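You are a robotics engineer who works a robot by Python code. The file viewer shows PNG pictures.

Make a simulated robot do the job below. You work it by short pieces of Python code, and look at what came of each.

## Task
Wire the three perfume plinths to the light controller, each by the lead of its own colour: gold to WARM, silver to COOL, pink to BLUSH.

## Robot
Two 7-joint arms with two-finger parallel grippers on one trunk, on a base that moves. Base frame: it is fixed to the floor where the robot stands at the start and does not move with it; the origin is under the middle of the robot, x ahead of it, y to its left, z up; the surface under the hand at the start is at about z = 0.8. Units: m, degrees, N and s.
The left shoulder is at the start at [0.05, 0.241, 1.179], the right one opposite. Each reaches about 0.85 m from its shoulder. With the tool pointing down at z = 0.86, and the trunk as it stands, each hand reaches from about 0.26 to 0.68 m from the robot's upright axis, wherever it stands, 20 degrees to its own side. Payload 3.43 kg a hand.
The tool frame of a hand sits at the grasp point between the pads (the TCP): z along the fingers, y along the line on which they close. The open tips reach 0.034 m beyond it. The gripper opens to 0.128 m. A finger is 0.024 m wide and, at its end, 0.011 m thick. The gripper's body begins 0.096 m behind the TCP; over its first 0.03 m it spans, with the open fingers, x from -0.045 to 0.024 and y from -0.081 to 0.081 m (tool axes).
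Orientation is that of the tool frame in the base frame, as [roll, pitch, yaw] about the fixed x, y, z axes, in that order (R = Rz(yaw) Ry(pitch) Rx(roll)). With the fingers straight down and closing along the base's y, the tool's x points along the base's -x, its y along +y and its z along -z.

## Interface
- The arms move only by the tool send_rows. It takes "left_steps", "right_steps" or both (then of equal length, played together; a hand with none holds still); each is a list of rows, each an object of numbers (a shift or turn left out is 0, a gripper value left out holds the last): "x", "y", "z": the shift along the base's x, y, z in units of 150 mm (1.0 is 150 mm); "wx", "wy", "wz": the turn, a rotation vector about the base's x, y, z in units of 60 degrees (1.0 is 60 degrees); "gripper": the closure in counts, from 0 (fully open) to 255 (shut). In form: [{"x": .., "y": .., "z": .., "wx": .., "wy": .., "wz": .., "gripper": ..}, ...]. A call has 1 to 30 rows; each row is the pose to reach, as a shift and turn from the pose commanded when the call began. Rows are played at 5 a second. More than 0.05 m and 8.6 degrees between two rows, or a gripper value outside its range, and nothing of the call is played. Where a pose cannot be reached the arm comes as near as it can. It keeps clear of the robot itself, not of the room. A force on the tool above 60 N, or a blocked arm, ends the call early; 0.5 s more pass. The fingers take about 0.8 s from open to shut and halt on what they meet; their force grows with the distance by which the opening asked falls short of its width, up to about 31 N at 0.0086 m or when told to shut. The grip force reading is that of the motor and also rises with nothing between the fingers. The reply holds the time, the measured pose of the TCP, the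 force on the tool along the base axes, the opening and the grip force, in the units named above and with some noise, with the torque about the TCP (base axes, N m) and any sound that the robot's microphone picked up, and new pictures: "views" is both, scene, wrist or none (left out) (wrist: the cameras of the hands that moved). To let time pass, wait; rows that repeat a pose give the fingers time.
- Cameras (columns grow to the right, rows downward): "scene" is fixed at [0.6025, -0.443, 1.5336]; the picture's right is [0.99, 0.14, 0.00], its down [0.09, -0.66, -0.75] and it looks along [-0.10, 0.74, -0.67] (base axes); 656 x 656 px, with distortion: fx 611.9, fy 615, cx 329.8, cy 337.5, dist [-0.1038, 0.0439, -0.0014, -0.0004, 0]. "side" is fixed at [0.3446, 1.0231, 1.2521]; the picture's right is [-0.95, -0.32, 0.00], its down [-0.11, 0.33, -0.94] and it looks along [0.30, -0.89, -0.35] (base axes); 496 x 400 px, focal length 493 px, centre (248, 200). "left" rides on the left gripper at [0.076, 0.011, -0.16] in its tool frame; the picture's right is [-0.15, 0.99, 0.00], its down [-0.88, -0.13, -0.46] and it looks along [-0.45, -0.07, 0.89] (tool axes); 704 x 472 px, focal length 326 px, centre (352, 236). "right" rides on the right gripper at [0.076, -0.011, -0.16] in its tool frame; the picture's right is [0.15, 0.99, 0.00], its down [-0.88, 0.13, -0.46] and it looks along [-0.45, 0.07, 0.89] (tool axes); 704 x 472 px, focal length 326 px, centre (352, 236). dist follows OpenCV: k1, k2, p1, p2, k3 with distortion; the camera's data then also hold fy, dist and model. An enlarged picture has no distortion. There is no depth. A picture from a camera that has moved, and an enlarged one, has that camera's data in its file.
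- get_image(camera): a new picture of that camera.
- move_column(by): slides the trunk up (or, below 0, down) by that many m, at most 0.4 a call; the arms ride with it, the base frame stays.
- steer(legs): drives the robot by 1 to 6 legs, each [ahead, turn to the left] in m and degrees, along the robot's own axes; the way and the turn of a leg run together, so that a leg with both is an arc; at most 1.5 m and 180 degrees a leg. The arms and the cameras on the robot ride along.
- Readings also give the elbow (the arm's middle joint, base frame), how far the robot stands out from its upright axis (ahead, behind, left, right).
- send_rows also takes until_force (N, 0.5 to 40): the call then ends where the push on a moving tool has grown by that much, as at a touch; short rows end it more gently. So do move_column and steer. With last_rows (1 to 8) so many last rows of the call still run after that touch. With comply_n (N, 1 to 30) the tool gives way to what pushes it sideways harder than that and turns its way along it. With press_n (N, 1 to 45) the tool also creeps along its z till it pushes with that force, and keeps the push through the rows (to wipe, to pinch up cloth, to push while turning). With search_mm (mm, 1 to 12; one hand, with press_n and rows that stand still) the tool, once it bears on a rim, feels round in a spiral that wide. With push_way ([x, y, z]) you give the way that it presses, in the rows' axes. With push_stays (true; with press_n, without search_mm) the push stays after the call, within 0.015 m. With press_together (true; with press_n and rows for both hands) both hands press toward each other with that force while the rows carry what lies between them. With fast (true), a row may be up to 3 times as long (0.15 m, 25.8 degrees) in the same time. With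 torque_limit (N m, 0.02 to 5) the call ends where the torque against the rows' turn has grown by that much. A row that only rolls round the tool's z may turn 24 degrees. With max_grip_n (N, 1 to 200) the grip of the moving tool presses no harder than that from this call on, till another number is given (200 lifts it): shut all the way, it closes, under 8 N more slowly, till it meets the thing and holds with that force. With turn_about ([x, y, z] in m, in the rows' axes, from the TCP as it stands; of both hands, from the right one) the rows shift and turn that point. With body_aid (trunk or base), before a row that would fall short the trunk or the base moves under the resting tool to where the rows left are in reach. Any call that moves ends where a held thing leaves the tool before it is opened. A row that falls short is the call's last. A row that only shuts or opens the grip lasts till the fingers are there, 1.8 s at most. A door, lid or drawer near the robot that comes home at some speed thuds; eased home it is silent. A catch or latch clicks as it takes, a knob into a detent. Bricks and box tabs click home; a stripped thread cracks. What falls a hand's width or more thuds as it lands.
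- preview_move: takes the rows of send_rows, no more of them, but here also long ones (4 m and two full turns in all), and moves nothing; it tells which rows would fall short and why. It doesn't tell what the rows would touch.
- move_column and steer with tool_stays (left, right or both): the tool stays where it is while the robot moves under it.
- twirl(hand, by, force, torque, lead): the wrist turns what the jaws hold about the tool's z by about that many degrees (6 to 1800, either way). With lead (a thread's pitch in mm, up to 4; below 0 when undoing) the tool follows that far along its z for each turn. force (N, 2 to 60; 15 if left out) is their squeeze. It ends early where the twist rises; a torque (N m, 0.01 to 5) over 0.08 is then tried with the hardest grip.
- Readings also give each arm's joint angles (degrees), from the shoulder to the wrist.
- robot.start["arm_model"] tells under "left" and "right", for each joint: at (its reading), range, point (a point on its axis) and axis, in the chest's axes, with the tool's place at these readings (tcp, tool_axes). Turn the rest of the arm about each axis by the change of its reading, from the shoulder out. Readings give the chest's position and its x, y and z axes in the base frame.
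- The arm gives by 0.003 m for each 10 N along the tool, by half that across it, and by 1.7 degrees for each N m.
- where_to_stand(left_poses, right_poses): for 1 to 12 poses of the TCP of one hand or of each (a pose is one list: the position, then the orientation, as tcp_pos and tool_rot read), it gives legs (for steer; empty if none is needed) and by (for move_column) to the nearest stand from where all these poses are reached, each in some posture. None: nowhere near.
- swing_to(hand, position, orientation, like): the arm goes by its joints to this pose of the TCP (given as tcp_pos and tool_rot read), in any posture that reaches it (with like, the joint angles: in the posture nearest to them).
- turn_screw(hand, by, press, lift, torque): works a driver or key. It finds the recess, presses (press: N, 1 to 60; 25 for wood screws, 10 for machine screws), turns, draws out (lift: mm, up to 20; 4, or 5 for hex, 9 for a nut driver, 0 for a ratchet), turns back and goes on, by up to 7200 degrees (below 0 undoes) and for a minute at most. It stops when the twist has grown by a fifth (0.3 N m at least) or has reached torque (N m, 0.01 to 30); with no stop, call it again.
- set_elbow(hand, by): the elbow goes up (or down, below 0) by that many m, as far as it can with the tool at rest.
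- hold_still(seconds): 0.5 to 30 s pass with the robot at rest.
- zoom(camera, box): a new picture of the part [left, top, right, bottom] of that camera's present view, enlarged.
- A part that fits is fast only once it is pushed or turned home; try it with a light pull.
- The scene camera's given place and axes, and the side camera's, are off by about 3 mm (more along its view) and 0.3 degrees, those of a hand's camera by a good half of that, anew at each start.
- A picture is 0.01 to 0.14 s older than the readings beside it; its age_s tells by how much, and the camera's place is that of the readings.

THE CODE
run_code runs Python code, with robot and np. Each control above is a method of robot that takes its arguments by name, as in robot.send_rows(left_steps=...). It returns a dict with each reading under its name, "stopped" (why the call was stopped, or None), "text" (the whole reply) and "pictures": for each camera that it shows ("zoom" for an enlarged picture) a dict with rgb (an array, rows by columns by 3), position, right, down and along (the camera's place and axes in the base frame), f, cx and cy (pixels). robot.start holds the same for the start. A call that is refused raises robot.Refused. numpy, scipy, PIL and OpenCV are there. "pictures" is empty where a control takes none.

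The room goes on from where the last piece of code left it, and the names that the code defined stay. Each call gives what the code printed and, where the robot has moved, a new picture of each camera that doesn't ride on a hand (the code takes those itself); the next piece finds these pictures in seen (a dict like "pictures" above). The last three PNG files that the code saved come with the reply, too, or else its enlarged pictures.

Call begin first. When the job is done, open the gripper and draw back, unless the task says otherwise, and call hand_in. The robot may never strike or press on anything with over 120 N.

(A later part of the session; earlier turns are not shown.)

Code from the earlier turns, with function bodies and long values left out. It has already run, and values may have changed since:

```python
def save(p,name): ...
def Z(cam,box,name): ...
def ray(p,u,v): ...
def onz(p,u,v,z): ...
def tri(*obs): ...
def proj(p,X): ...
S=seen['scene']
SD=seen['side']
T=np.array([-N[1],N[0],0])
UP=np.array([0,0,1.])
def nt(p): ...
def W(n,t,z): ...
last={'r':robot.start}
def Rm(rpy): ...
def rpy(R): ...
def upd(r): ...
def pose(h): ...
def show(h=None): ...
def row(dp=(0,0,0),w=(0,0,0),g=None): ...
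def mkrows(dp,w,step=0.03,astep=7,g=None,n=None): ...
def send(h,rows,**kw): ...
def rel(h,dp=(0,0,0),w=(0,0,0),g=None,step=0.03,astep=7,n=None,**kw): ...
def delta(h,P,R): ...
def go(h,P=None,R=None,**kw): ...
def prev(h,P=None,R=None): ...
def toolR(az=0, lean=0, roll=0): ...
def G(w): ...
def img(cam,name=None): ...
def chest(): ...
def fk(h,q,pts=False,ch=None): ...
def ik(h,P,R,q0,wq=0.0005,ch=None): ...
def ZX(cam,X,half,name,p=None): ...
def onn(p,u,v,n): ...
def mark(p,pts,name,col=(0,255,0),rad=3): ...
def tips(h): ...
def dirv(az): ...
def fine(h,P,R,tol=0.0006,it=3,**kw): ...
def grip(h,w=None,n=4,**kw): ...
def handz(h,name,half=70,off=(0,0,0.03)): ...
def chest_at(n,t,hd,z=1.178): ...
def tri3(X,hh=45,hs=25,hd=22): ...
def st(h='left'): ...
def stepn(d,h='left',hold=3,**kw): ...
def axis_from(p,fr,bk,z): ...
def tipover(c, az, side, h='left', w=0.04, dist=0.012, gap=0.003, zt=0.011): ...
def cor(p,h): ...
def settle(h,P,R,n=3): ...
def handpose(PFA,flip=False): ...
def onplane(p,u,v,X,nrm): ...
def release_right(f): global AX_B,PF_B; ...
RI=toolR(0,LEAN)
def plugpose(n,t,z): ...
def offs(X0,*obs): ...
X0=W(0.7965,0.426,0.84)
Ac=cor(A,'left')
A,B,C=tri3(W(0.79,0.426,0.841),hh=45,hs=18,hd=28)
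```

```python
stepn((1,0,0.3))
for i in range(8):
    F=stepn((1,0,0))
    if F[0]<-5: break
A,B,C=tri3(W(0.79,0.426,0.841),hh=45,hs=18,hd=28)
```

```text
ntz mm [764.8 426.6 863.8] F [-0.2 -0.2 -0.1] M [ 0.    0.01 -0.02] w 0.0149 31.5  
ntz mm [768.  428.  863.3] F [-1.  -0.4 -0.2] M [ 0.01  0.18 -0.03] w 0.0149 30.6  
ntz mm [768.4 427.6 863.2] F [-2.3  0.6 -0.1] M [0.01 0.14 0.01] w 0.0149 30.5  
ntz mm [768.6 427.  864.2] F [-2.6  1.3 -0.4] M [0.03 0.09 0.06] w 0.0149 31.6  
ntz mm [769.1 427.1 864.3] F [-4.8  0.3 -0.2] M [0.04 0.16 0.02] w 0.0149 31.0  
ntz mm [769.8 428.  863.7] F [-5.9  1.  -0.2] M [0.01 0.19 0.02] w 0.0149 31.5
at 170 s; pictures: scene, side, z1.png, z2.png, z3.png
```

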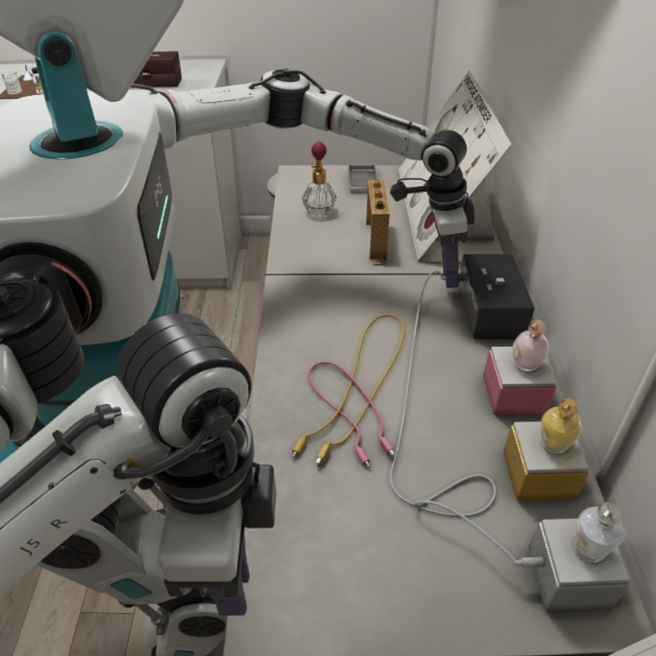

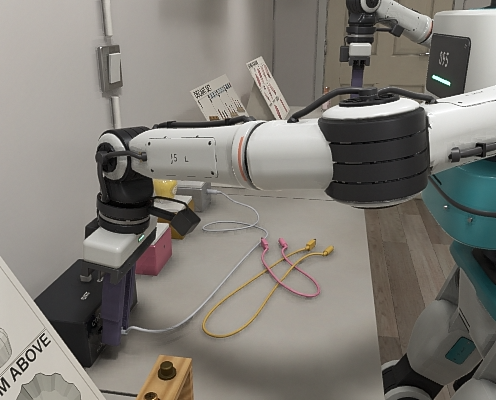

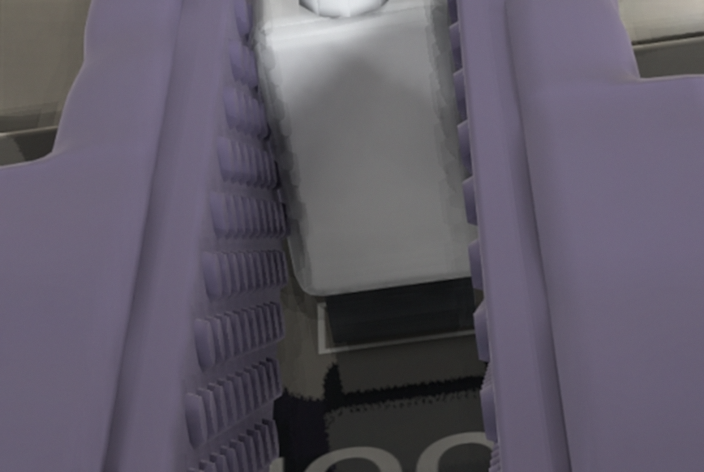

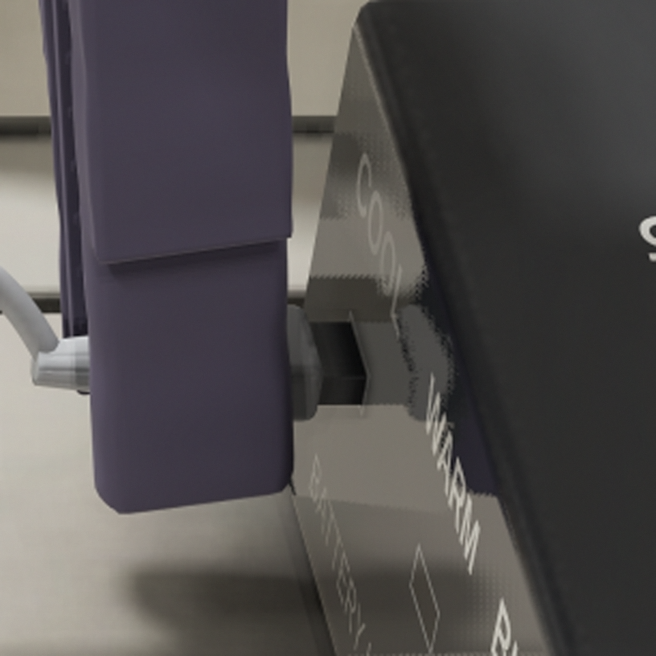

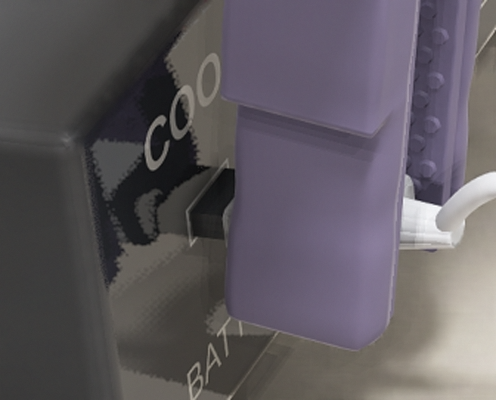

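```python
def push_home(lim=20,nmax=22):
    for i in range(nmax):
        F=nt(last['r'].get('left_mean force',[0,0,0]))
        adj=[np.clip(0.15*x,-0.4,0.4) if abs(x)>2 else 0 for x in F[1:]]
        F=stepn((1,adj[0],adj[1]))
        if last['r'].get('heard'): return True
        if F[0]<-lim or last['r']['stopped']: return False
    return False
ok=push_home(); print(ok)
A,B,C=tri3(W(0.79,0.426,0.841),hh=45,hs=18,hd=28)
```

```text
ntz mm [770.2 427.8 863.7] F [-6.7  2.1 -0.2] M [0.05 0.22 0.07] w 0.0149 30.8  
ntz mm [771.  427.  864.5] F [-8.   0.9  0.4] M [0.01 0.24 0.05] w 0.0149 31.2  
ntz mm [771.1 427.1 864.5] F [-9.8 -0.2  0. ] M [-0.02  0.26 -0.03] w 0.0149 31.1  
ntz mm [771.2 427.  864.5] F [-10.3   0.8   0.2] M [0.03 0.22 0.03] w 0.0149 31.2  
ntz mm [773.6 427.2 865.5] F [-9.6 -0.2 -0.1] M [-0.03  0.3   0.  ] w 0.0149 31.4  
ntz mm [774.4 427.8 864. ] F [-8.9 -0.6 -0. ] M [-0.01  0.29 -0.01] w 0.0149 31.5 {'heard': 'snap'} 
True
at 176 s; pictures: scene, side, z1.png, z2.png, z3.png
```

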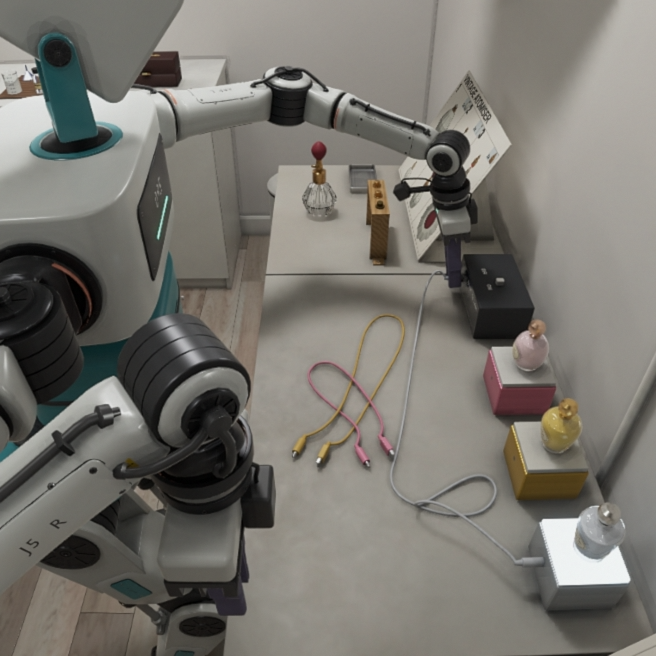

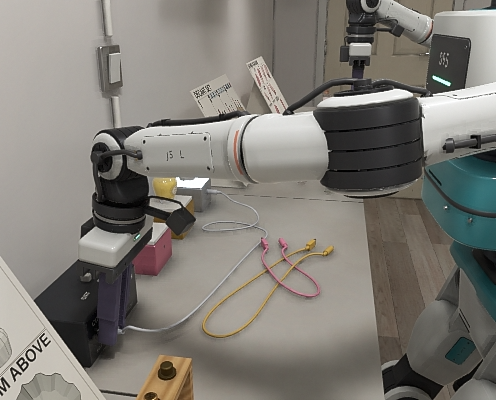

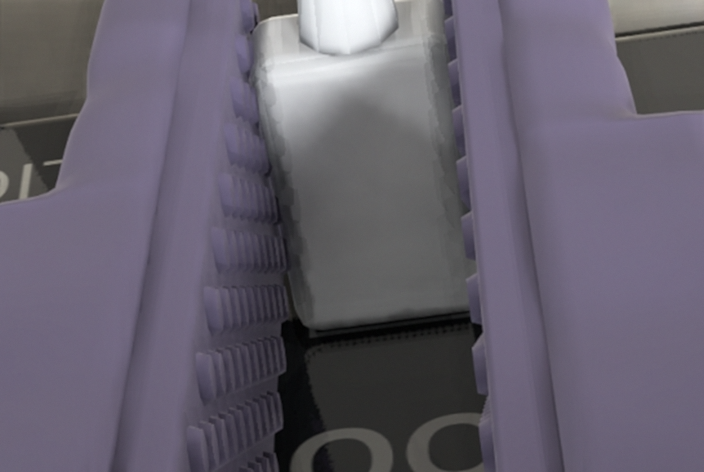

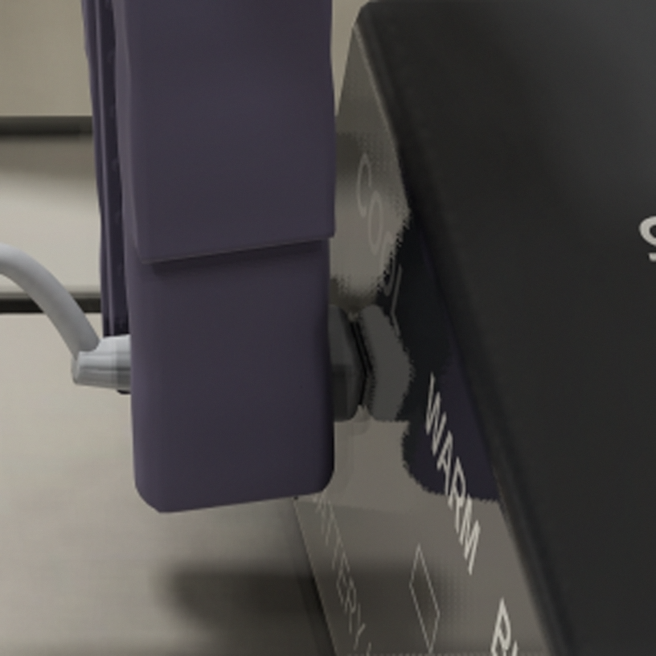

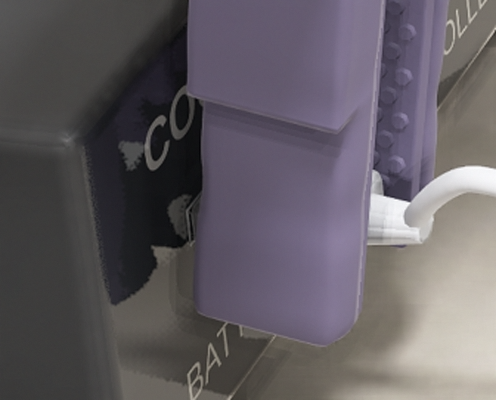

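```python
def seat_and_release(wopen):
    for i in range(5):
        F=stepn((1,0,0))
        if F[0]<-12: break
    for i in range(20):
        F=stepn((-1.5 if F[0]<-4 else -0.7,0,0))
        if F[0]>1.8: break
    for i in range(4):
        if F[0]<1.0: break
        F=stepn((0.7,0,0))
    grip('left',wopen); st()
    P,R=pose('left')
    rel('left',W(-0.002,0,0.0)-0.05*R[:,2],step=0.008); st()
    rel('left',W(-0.02,0.0,0.04),step=0.015); st()
seat_and_release(0.030)
A,B,C=tri3(W(0.78,0.426,0.841),hh=60,hs=25,hd=35)
```

```text
ntz mm [776.  427.2 864.8] F [-9.3 -0.3 -0.1] M [-0.02  0.3  -0.04] w 0.0149 30.7  
ntz mm [776.1 427.3 864.8] F [-12.3  -0.5   0.2] M [-0.05  0.3   0.05] w 0.0149 30.8  
ntz mm [776.  427.3 864.8] F [-8.  -0.8 -0.2] M [ 0.01  0.25 -0.04] w 0.0149 30.9  
ntz mm [775.9 427.2 864.6] F [-4.3  0.   0.2] M [0.03 0.17 0.03] w 0.0149 30.4  
ntz mm [775.8 427.3 864.6] F [-1.3 -0.8 -0.1] M [ 0.01  0.1  -0.01] w 0.0149 31.1  
ntz mm [775.8 427.5 864.6] F [ 1.6 -2.6  0.1] M [-0.09  0.04 -0.01] w 0.0149 30.9  
ntz mm [775.8 427.5 864.6] F [ 2.1 -2.2 -0. ] M [-0.04  0.07 -0.01] w 0.0149 31.3  
ntz mm [775.8 427.4 864.6] F [ 2.4 -0.9  0.2] M [-0.03  0.02 -0.01] w 0.0149 31.0  
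ntz mm [775.9 427.3 864.7] F [-0.6 -1.1  0.1] M [-0.    0.11 -0.02] w 0.0149 31.6  
ntz mm [776.1 427.4 865. ] F [-0.5 -0.1 -0.4] M [-0.01 -0.01 -0.02] w 0.0297 0.1  
ntz mm [763.4 426.8 913.7] F [-0.1 -0.2  0.7] M [ 0.    0.02 -0.02] w 0.0297 0.1  
ntz mm [742.6 427.3 953.4] F [-0.3  0.2  0.4] M [-0.01  0.03  0.  ] w 0.0297 0.1
at 188 s; pictures: scene, side, z1.png, z2.png, z3.png
```

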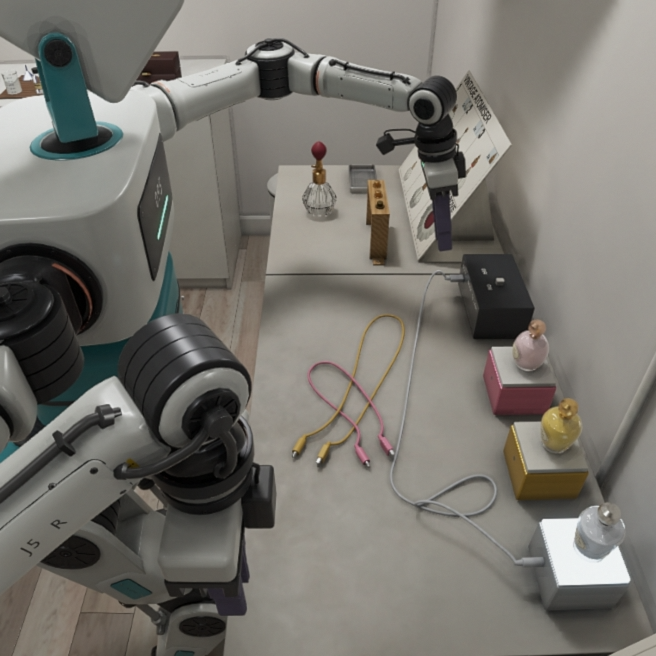

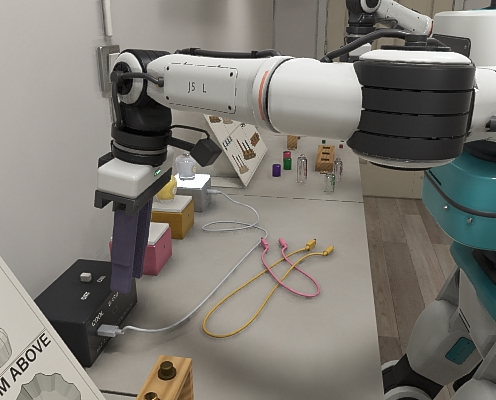

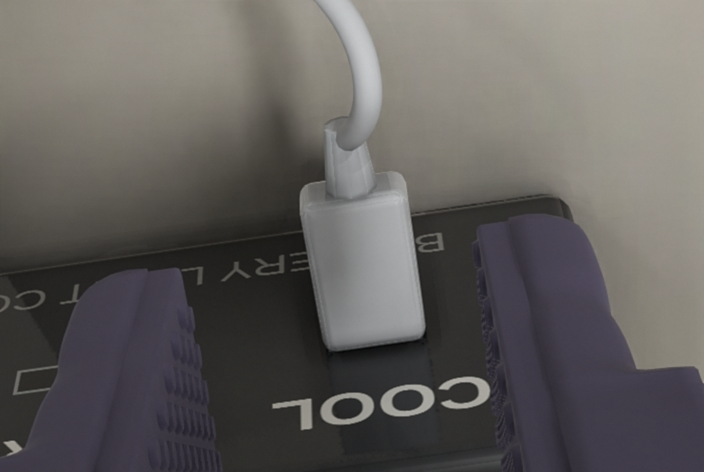

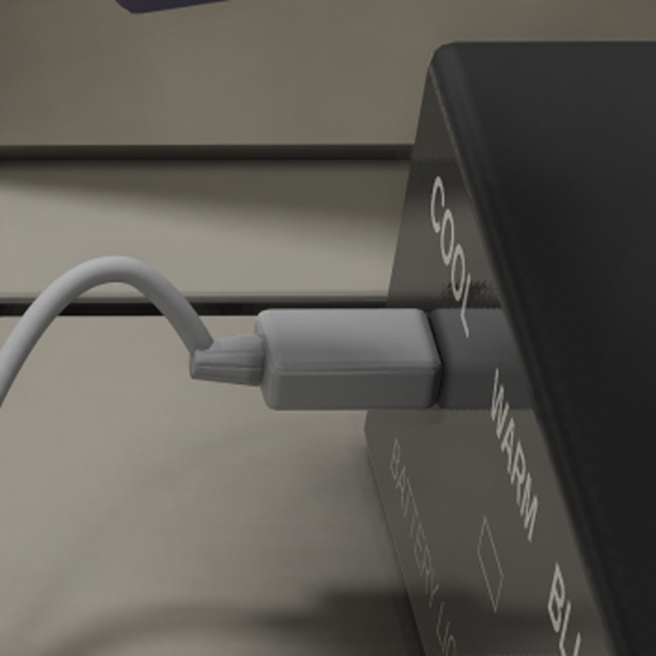

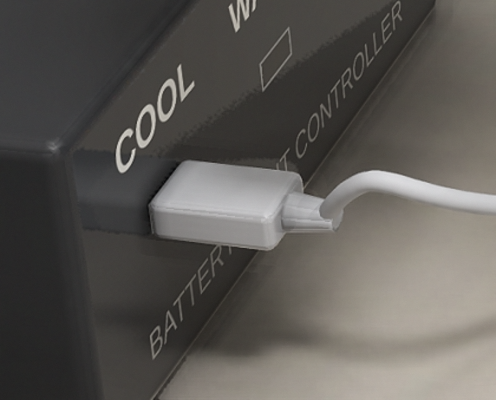

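```python
go('left',W(0.55,0.42,1.03),toolR(10,0))
a2=Z('scene',[280,300,440,480],'z1.png')
z1=dict(position=S['position'],right=S['right'],down=S['down'],along=S['along'],f=1887.3,cx=186.0,cy=148.2)
def plen(pts): 
    X=np.array([onz(z1,*p,0.803) for p in pts]); return np.cumsum(np.linalg.norm(np.diff(X,axis=0),axis=1)).round(3), [nt(x)[:2].round(3).tolist() for x in X]
print('pink',plen([(268,480),(277,450),(265,418),(215,372),(160,328),(125,280),(125,245),(170,223),(220,243),(257,275),(312,345),(345,410),(343,452)]))
print('gold',plen([(108,452),(170,420),(215,372),(257,275),(285,160),(320,95),(365,79),(405,100),(410,160),(370,245),(312,345),(265,420),(225,467),(185,474)]))
prev('right',W(0.63,0.03,0.88),toolR(-60,0))
go('right',W(0.58,-0.05,0.98),toolR(-40,0),g=G(0.022)); go('right',W(0.63,0.035,0.885),toolR(-60,0),step=0.015); show('right')
A=ZX('right',W(0.625,0.045,0.81),80,'z2.png'); C=ZX('side',W(0.625,0.045,0.81),35,'z3.png',SD)
```

```text
pink (array([0.019, 0.04 , 0.08 , 0.122, 0.162, 0.188, 0.219, 0.25 , 0.282,
       0.34 , 0.386, 0.413]), [[0.577, 0.052], [0.582, 0.071], [0.577, 0.091], [0.552, 0.122], [0.524, 0.153], [0.505, 0.188], [0.505, 0.215], [0.529, 0.232], [0.557, 0.216], [0.576, 0.191], [0.603, 0.14], [0.617, 0.096], [0.614, 0.069]])
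gold (array([0.037, 0.076, 0.149, 0.244, 0.307, 0.339, 0.369, 0.422, 0.497,
       0.58 , 0.636, 0.672, 0.692]), [[0.499, 0.07], [0.529, 0.09], [0.552, 0.122], [0.576, 0.191], [0.596, 0.284], [0.62, 0.342], [0.648, 0.357], [0.67, 0.337], [0.668, 0.284], [0.639, 0.214], [0.603, 0.14], [0.577, 0.09], [0.556, 0.06], [0.537, 0.056]])
every row is in reach
right ntz [0.6295 0.0348 0.884 ] rpy [-179.9, -0.2, 128.1] F(ntz) [-0.6 -0.2 -0.3] M [ 0.02 -0.03 -0.05] w 0.0226 gf 0.2 q [74.9, 32.0, -82.0, 102.4, 77.6, -92.6, 134.3]
at 195 s; pictures: scene, side, z1.png, z2.png, z3.png
```

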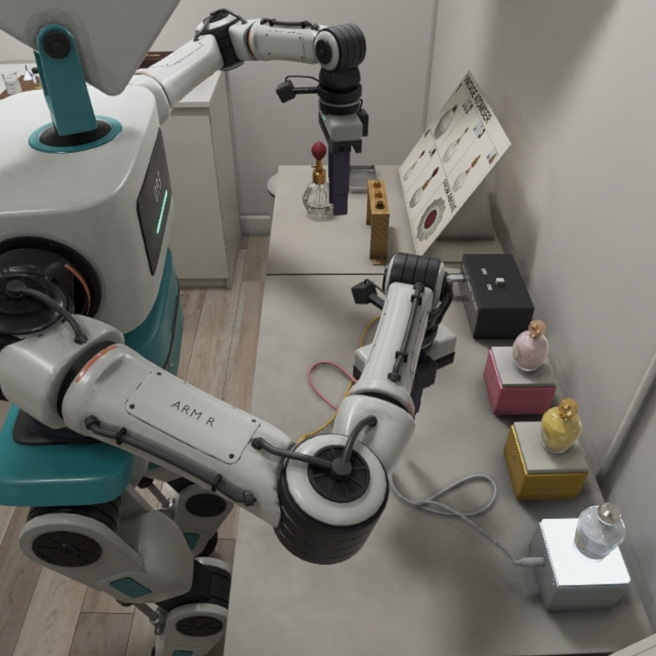

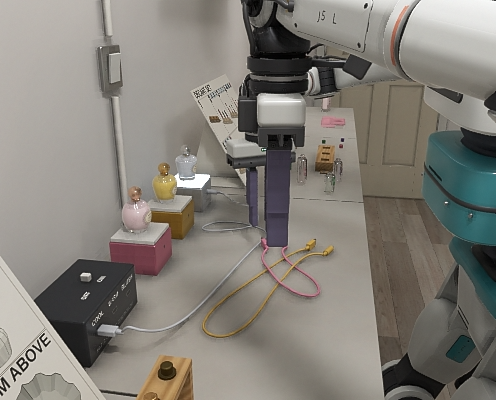

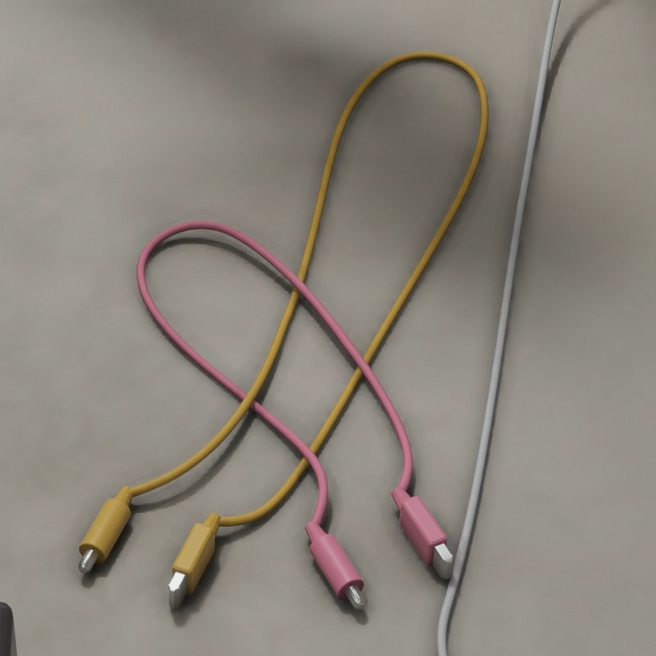

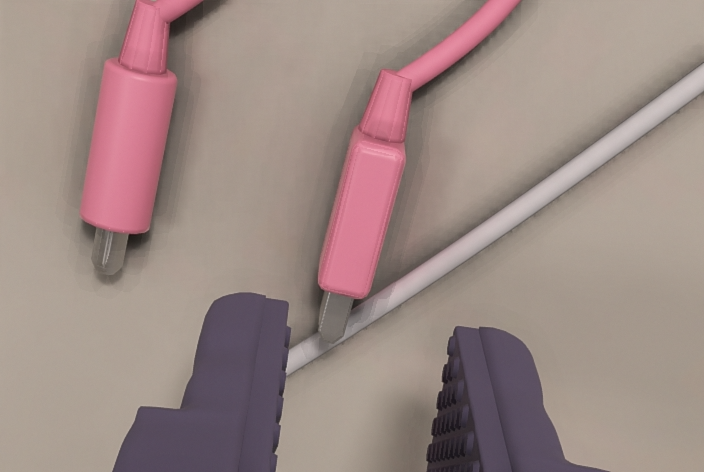

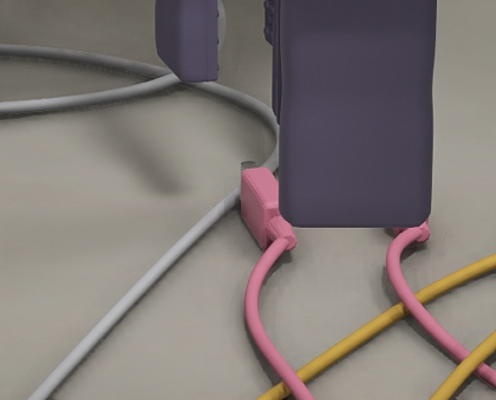

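```python
Ac=cor(A,'right')
def lineplane(p,uv1,uv2):
    o,d1=ray(p,*uv1);_,d2=ray(p,*uv2); n_=np.cross(d1,d2); return o,n_/np.linalg.norm(n_)
o,n_=lineplane(C,(235,200),(130,295))
for uv in [(400,292),(500,222),(600,146)]: print('silver via side',nt(onplane(Ac,*uv,o,n_)))
o,n_=lineplane(C,(270,400),(410,306))
F,Bk,az=axis_from(Ac,[(321,290),(367,299)],[(354,147),(405,157)],0.8165)
print('relief end',nt(tri((Ac,396,76),(C,292,243))[0]), 'pink barrel relief',nt(tri((Ac,150,5),(C,424,236))[0]))
print('silver on z=.8025',nt(onz(Ac,400,292,0.8025)),nt(onz(Ac,300,355,0.8025)),nt(onz(a2,455,585,0.8025)),nt(onz(a2,470,520,0.8025)))
print('front top in scene',nt(onz(a2,437,543,0.8165)))
```

```text
silver via side [0.6374 0.0402 0.7986]
silver via side [0.6428 0.0607 0.7992]
silver via side [0.6468 0.0811 0.8013]
front [0.6263 0.0383 0.8165] back [0.6162 0.0599 0.8165] len 0.0239 az -65.1 width 0.0077
relief end [0.61   0.0695 0.8094] pink barrel relief [0.5736 0.0536 0.8068]
silver on z=.8025 [0.6365 0.0411 0.8025] [0.6299 0.021  0.8025] [0.6327 0.0226 0.8025] [0.6418 0.0555 0.8025]
front top in scene [0.6254 0.0329 0.8165]
at 195 s; pictures: none, as the robot has not moved
```

```python
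P=F+dirv(az)*0.0128; P[2]=0.8408
go('right',P+0.015*UP,toolR(az,0),step=0.01,g=G(0.020)); settle('right',P,toolR(az,0)); st('right')
h=handz('right','z1.png',70,(0.005,0,0.03)); C=ZX('side',P-0.028*UP,30,'z2.png',SD)
```

```text
err mm [ 0.6 -0.8  0.2] deg [-0.13  0.27 -0.21]
ntz mm [631.1  27.4 840.6] F [-0.3  0.7 -0.2] M [ 0.   -0.04  0.02] w 0.0207 0.1
at 198 s; pictures: scene, side, z1.png, z2.png
```

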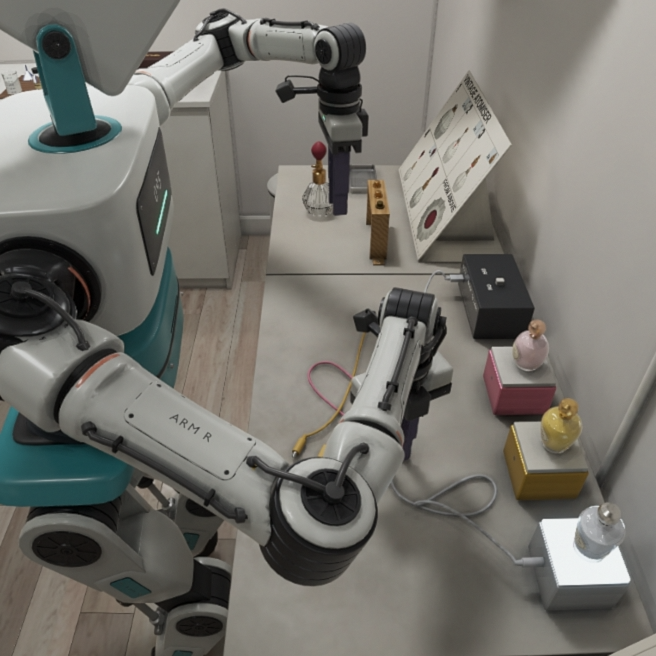

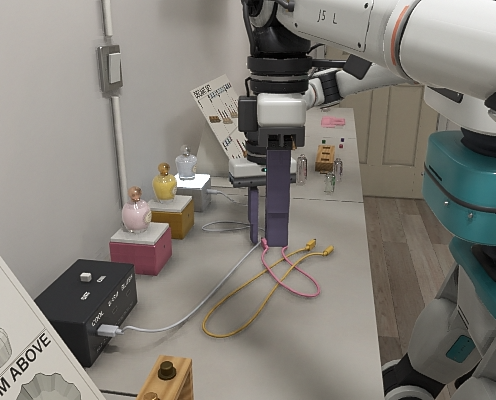

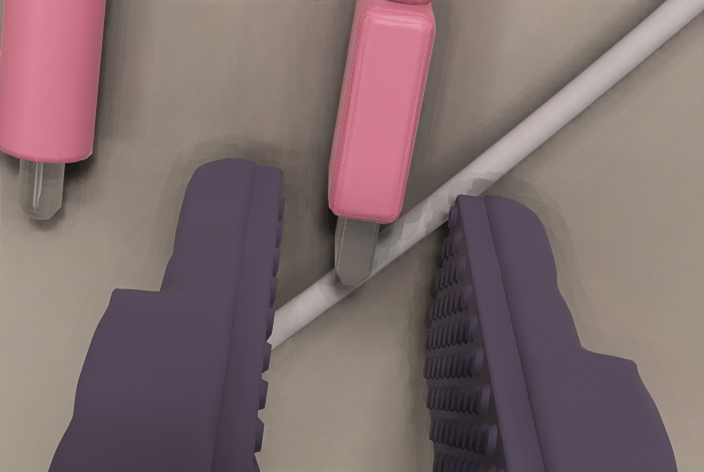

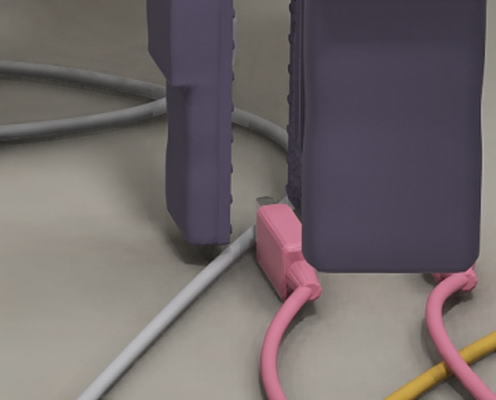

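```python
hc=cor(h,'right')
F2,Bk2,az2=axis_from(hc,[(333,214),(398,223)],[(360,12),(432,20)],0.8165)
P,R=pose('right'); print('front in tool',R.T@(F2-P))
need=0.0130-(R.T@(F2-P))[0]
send('right',[row(dirv(az)*need)]*3); st('right')
h=handz('right','z1.png',70,(0.005,0,0.03))
```

```text
front [0.6254 0.0368 0.8165] back [0.6148 0.0587 0.8165] len 0.0243 az -64.3 width 0.0078
front in tool [ 0.0109 -0.0013  0.0241]
ntz mm [632.   24.3 839.8] F [ 0.2 -0.   0.3] M [-0.   -0.02  0.01] w 0.0207 0.2
at 199 s; pictures: scene, side, z1.png
```

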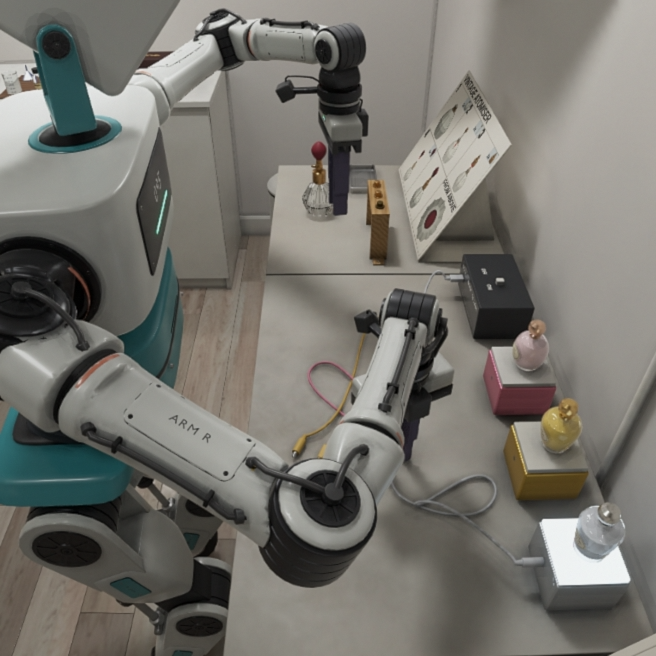

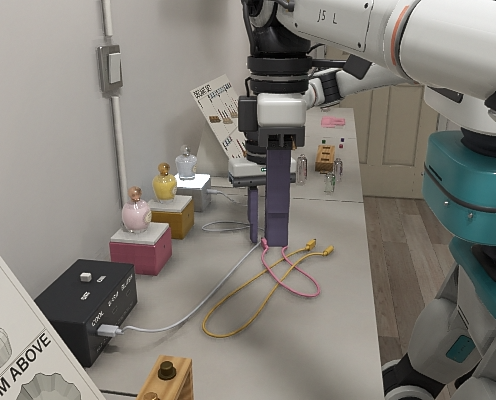

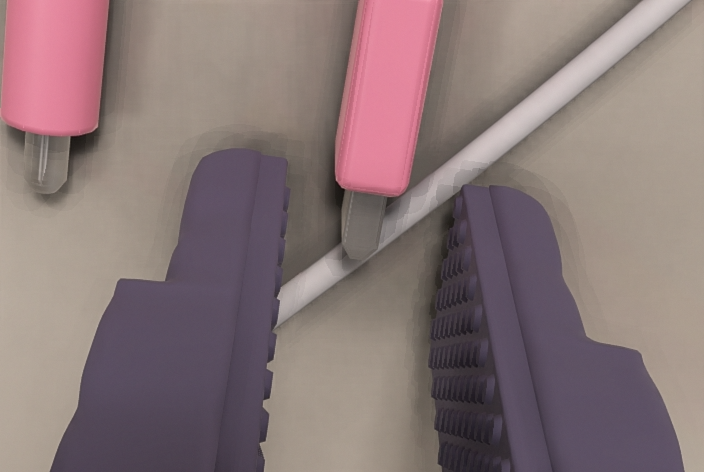

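```python
grip('right'); st('right'); zg=pose('right')[0][2]
h=cor(handz('right','z1.png',70,(0.015,0,0.03)),'right'); P0,R0=pose('right')
rel('right',[0,0,0.03],step=0.006); st('right')
h2=handz('right','z2.png',70,(0.015,0,0.03)); P,R=pose('right'); C=ZX('side',P-0.028*UP,35,'z3.png',SD)
```

```text
ntz mm [632.2  24.2 839.7] F [-0.1  0.2  0.1] M [ 0.01 -0.01  0.02] w 0.0035 31.4  
ntz mm [633.3  23.2 872.5] F [-0.5  0.4  0. ] M [-0.01  0.01  0.  ] w 0.0035 30.7
at 202 s; pictures: scene, side, z1.png, z2.png, z3.png
```

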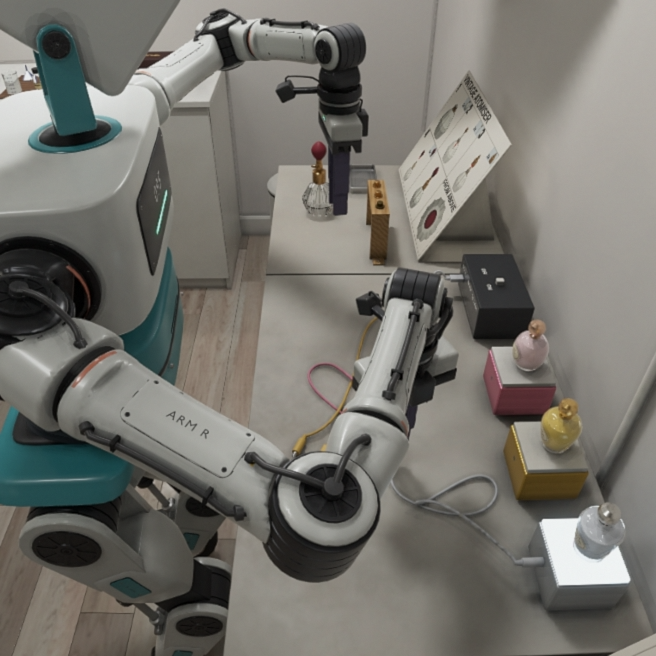

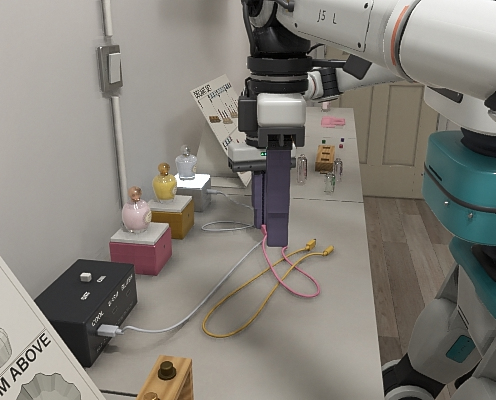

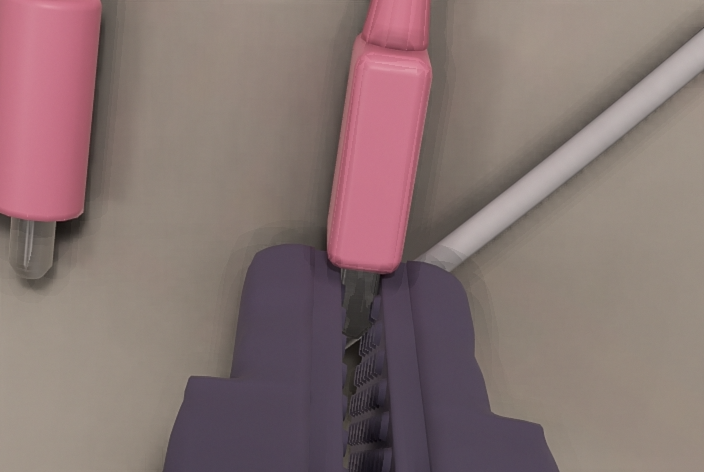

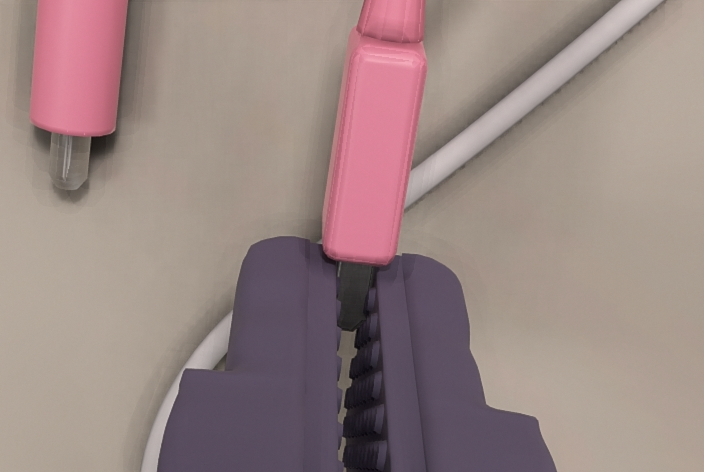

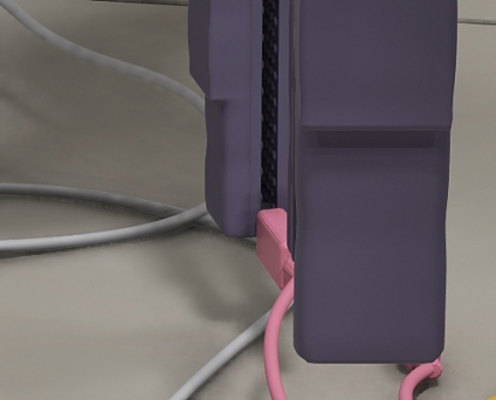

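```python
F2,Bk2,az2=axis_from(h,[(331,266),(396,274)],[(360,60),(430,67)],0.8165)
PF_A=R0.T@(F2-0.008*UP-P0); print(PF_A); PF_A[1]=0
AZ=5; H=W(0.665,0.21,0.915); RA=toolR(AZ,0,45)
go('right',W(0.65,0.10,0.92),toolR(-35,0,10),step=0.012,astep=4)
prev('right',H-RA@PF_A,RA)
go('right',H-RA@PF_A,RA,step=0.012,astep=4); st('right')
handz('right','z1.png',110,(0.015,0,0.03));
```

```text
front [0.6254 0.0375 0.8165] back [0.615  0.0592 0.8165] len 0.0241 az -64.3 width 0.0077
[ 0.0149 -0.0004  0.0312]
every row is in reach
ntz mm [683.1 187.8 937.2] F [ 0.1 -0.  -0.1] M [ 0.03  0.03 -0.01] w 0.0035 30.8
at 207 s; pictures: scene, side, z1.png
```

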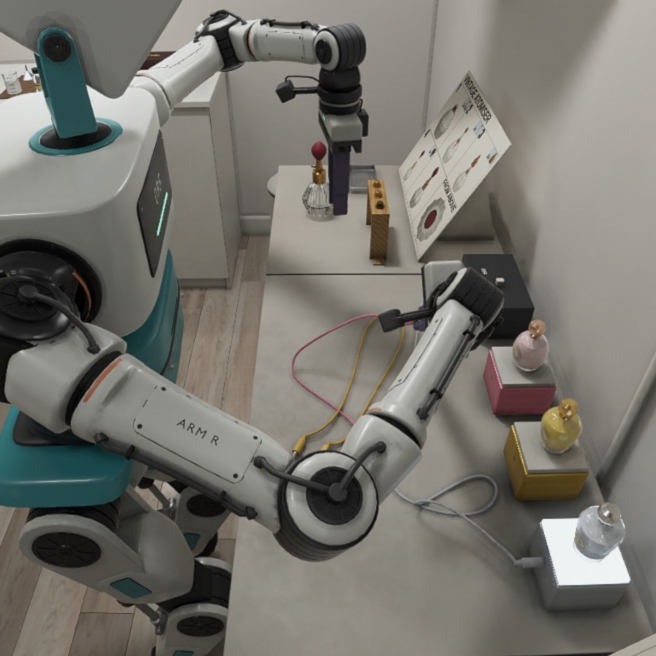

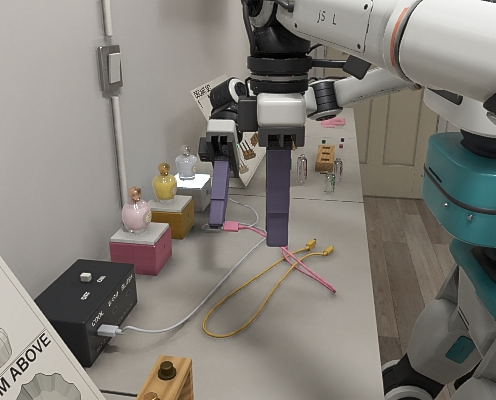

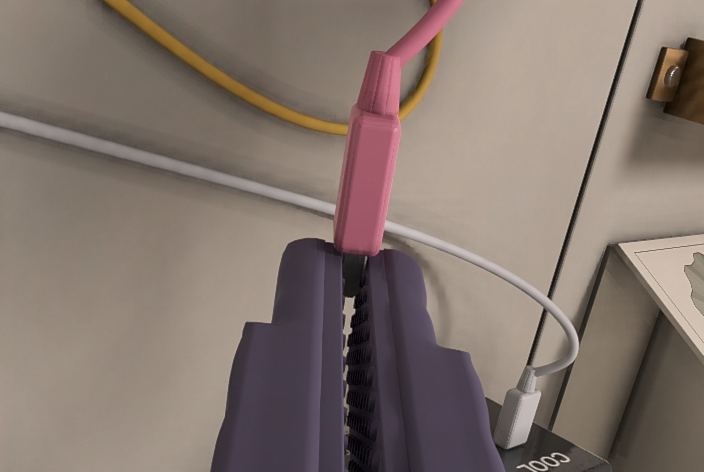

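```python
Hf,f,RB,PB=handpose(PF_A); print(nt(Hf))
prev('left',PB-0.10*RB[:,2],RB)
go('left',PB-0.10*RB[:,2],RB,g=G(0.034)); go('left',PB-0.04*RB[:,2],RB,step=0.015); go('left',PB-0.017*RB[:,2]-0.001*f,RB,step=0.006); show('left')
A=ZX('left',Hf-0.012*f,80,'z1.png'); Bq=ZX('right',Hf-0.012*f,90,'z2.png')
```

```text
[0.6665 0.2086 0.9151]
every row is in reach
left ntz [0.639  0.2346 0.942 ] rpy [-135.0, 7.7, -160.0] F(ntz) [-0.  -0.2  0.5] M [-0.01  0.    0.01] w 0.0339 gf 0.0 q [78.6, 54.8, -89.2, 110.8, 101.1, -42.4, 50.3]
at 211 s; pictures: scene, side, z1.png, z2.png
```

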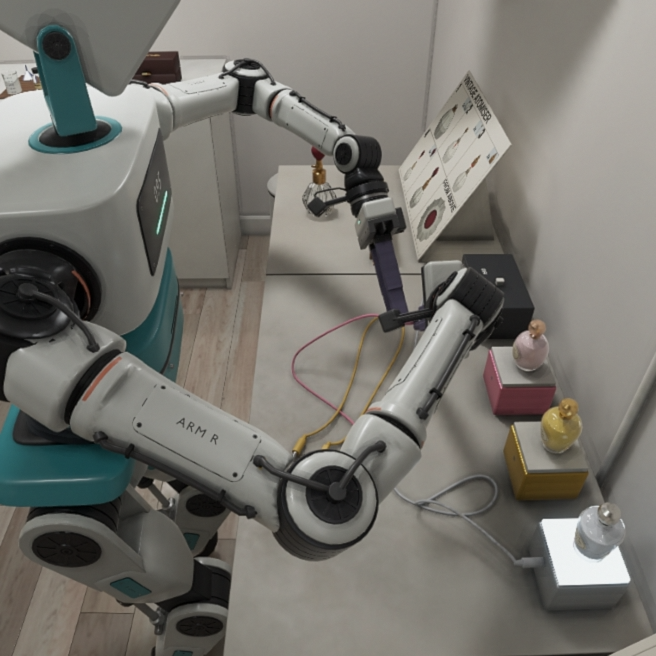

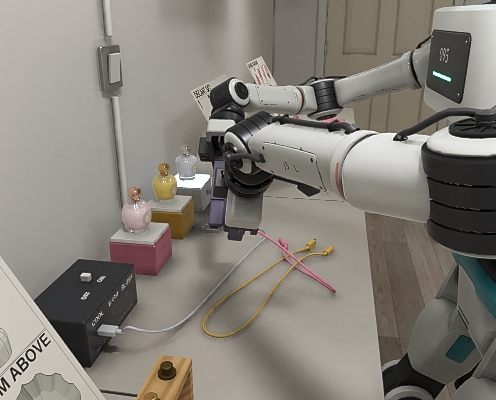

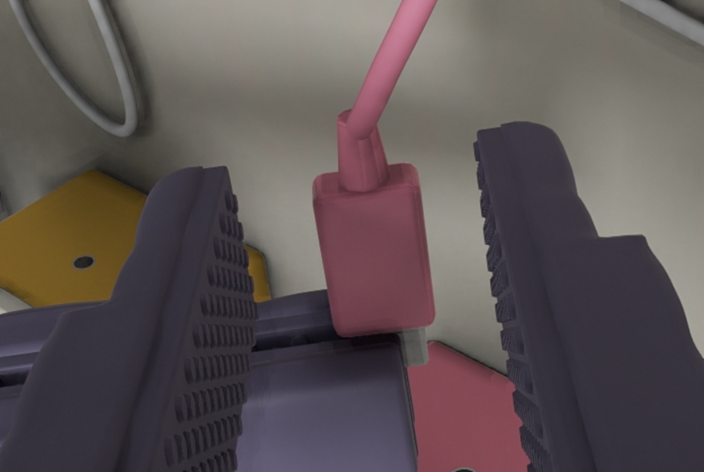

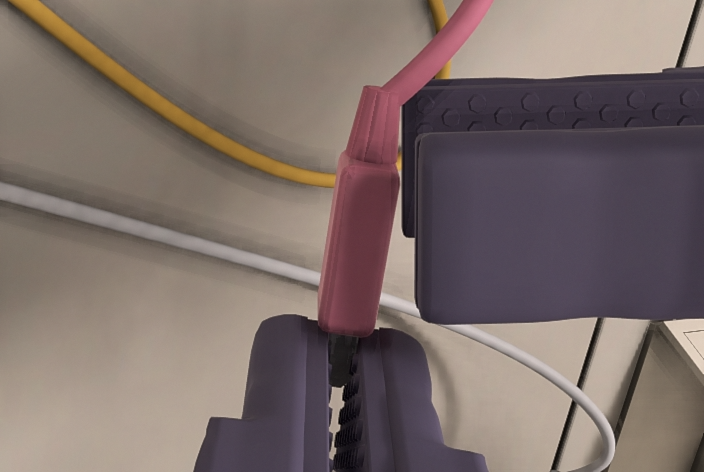

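```python
Ac=cor(A,'left'); Bc=cor(Bq,'right')
Hf,f,RB,PB=handpose(PF_A); PR,RR=pose('right'); u=-RR[:,2]; l=np.cross(u,f); M=np.array([f,u,l])
cs=np.array([M@(onplane(Ac,*uv,Hf+0.0043*l,l)-Hf) for uv in [(333,336),(437,324),(313,197),(422,184)]]); print((cs*1000).round(1))
X,e=tri((Ac,333,336),(Bc,374,337)); print((M@(X-Hf)*1000).round(1),e)
du=cs[:,1].mean(); print(du)
settle('left',PB+du*u,RB); st('left'); st('right')
send('left',[row(g=G(0.022))]*2); grip('left'); st('left'); st('right')
Bq=ZX('right',Hf-0.012*f,90,'z2.png')
A=ZX('left',Hf-0.012*f,80,'z3.png')
```

```text
[[  2.1   6.    4.3]
 [  2.6 -10.2   4.3]
 [-23.1   4.9   4.3]
 [-22.6 -11.    4.3]]
[1.1 5.7 3.7] [0.0012, 0.0012]
-0.0025687682033876777
err mm [-0.1  0.7 -0.8] deg [-0.11  0.22 -0.11]
ntz mm [643.3 224.7 931.1] F [-0.3 -0.2 -0.2] M [-0.   -0.02 -0.02] w 0.0339 0.1  
ntz mm [683.1 188.  937.5] F [-0.2  0.1 -0.1] M [0.02 0.04 0.01] w 0.0035 31.2  
ntz mm [643.2 224.4 931.3] F [-0.  -0.6  0.3] M [ 0.   -0.04 -0.07] w 0.0148 31.3  
ntz mm [683.1 188.2 937.1] F [ 0.   0.6 -0.5] M [0.02 0.05 0.01] w 0.0035 31.2
at 217 s; pictures: scene, side, z2.png, z3.png
```

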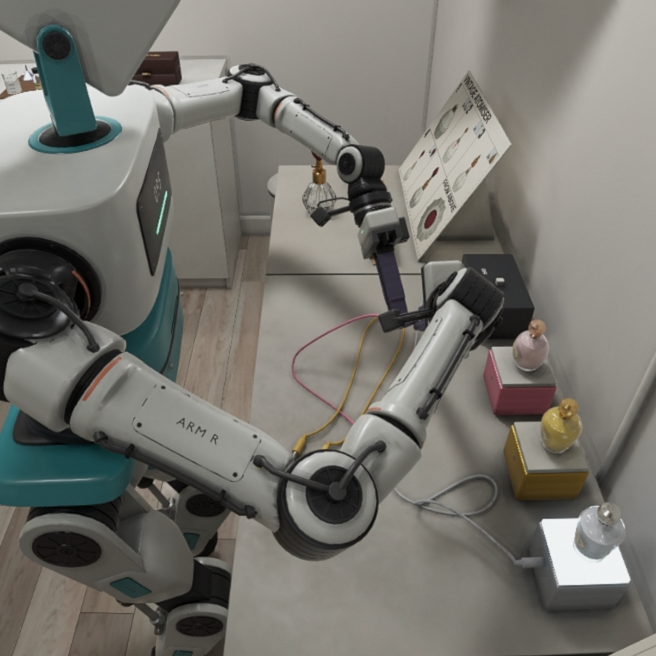

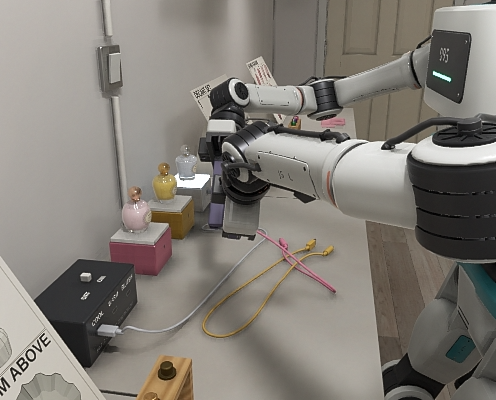

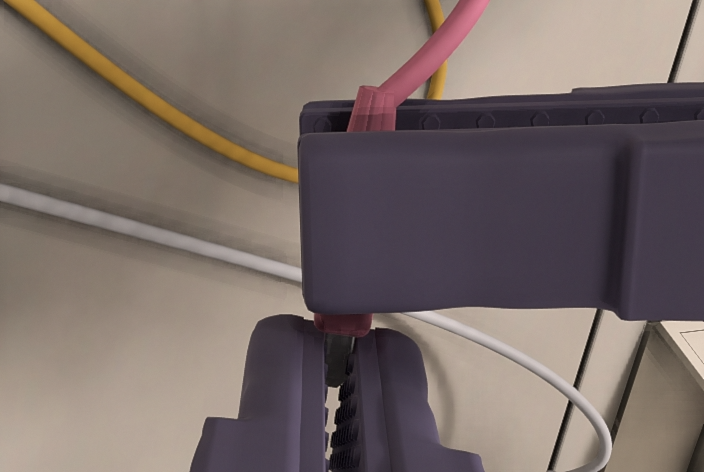

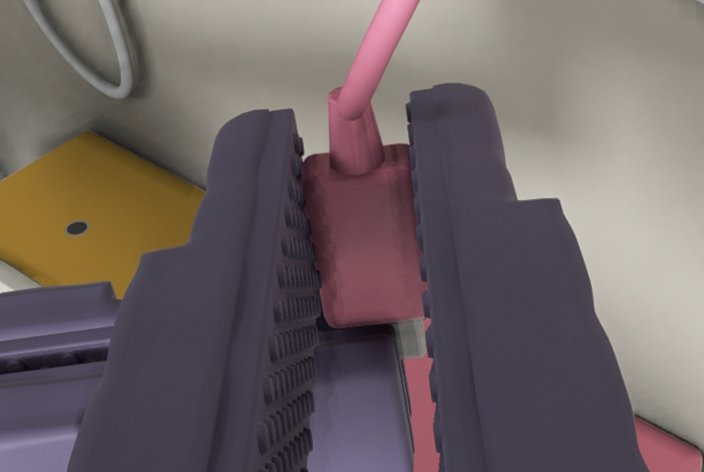

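```python
Hf=Hf+du*u+0.0012*f
release_right(f); PF_B[1]=0
go('right',W(0.60,0.0,1.05),toolR(0,0,20)); go('right',W(0.45,-0.28,1.05),toolR(0,0))
go('left',plugpose(0.72,0.28,0.89),RI,step=0.012,astep=4); st()
save(img('scene'),'z1.png')
go('left',plugpose(0.76,0.3265,0.85),RI,step=0.008); st()
```

```text
plug in left [-0.0184  0.0015  0.0274] [-0.9841  0.0045  0.1777]
ntz mm [683.1 188.1 937.1] F [ 0.4  0.  -0.3] M [-0.04 -0.01  0.01] w 0.0187 0.0  
ntz mm [696. 139. 986.] F [-0.1  0.3  0.3] M [ 0.03 -0.    0.03] w 0.0187 0.1  
ntz mm [643.2 224.8 930.9] F [-0.5  0.1 -0.4] M [0.03 0.02 0.  ] w 0.0148 30.9  
ntz mm [695.3 280.  911.7] F [ 0.8 -0.5 -0.3] M [ 0.03 -0.02  0.06] w 0.0148 31.0  
ntz mm [738.8 324.3 876.3] F [0.2 0.3 0.5] M [-0.02 -0.02  0.01] w 0.0148 30.9
at 231 s; pictures: scene, side, z1.png
```

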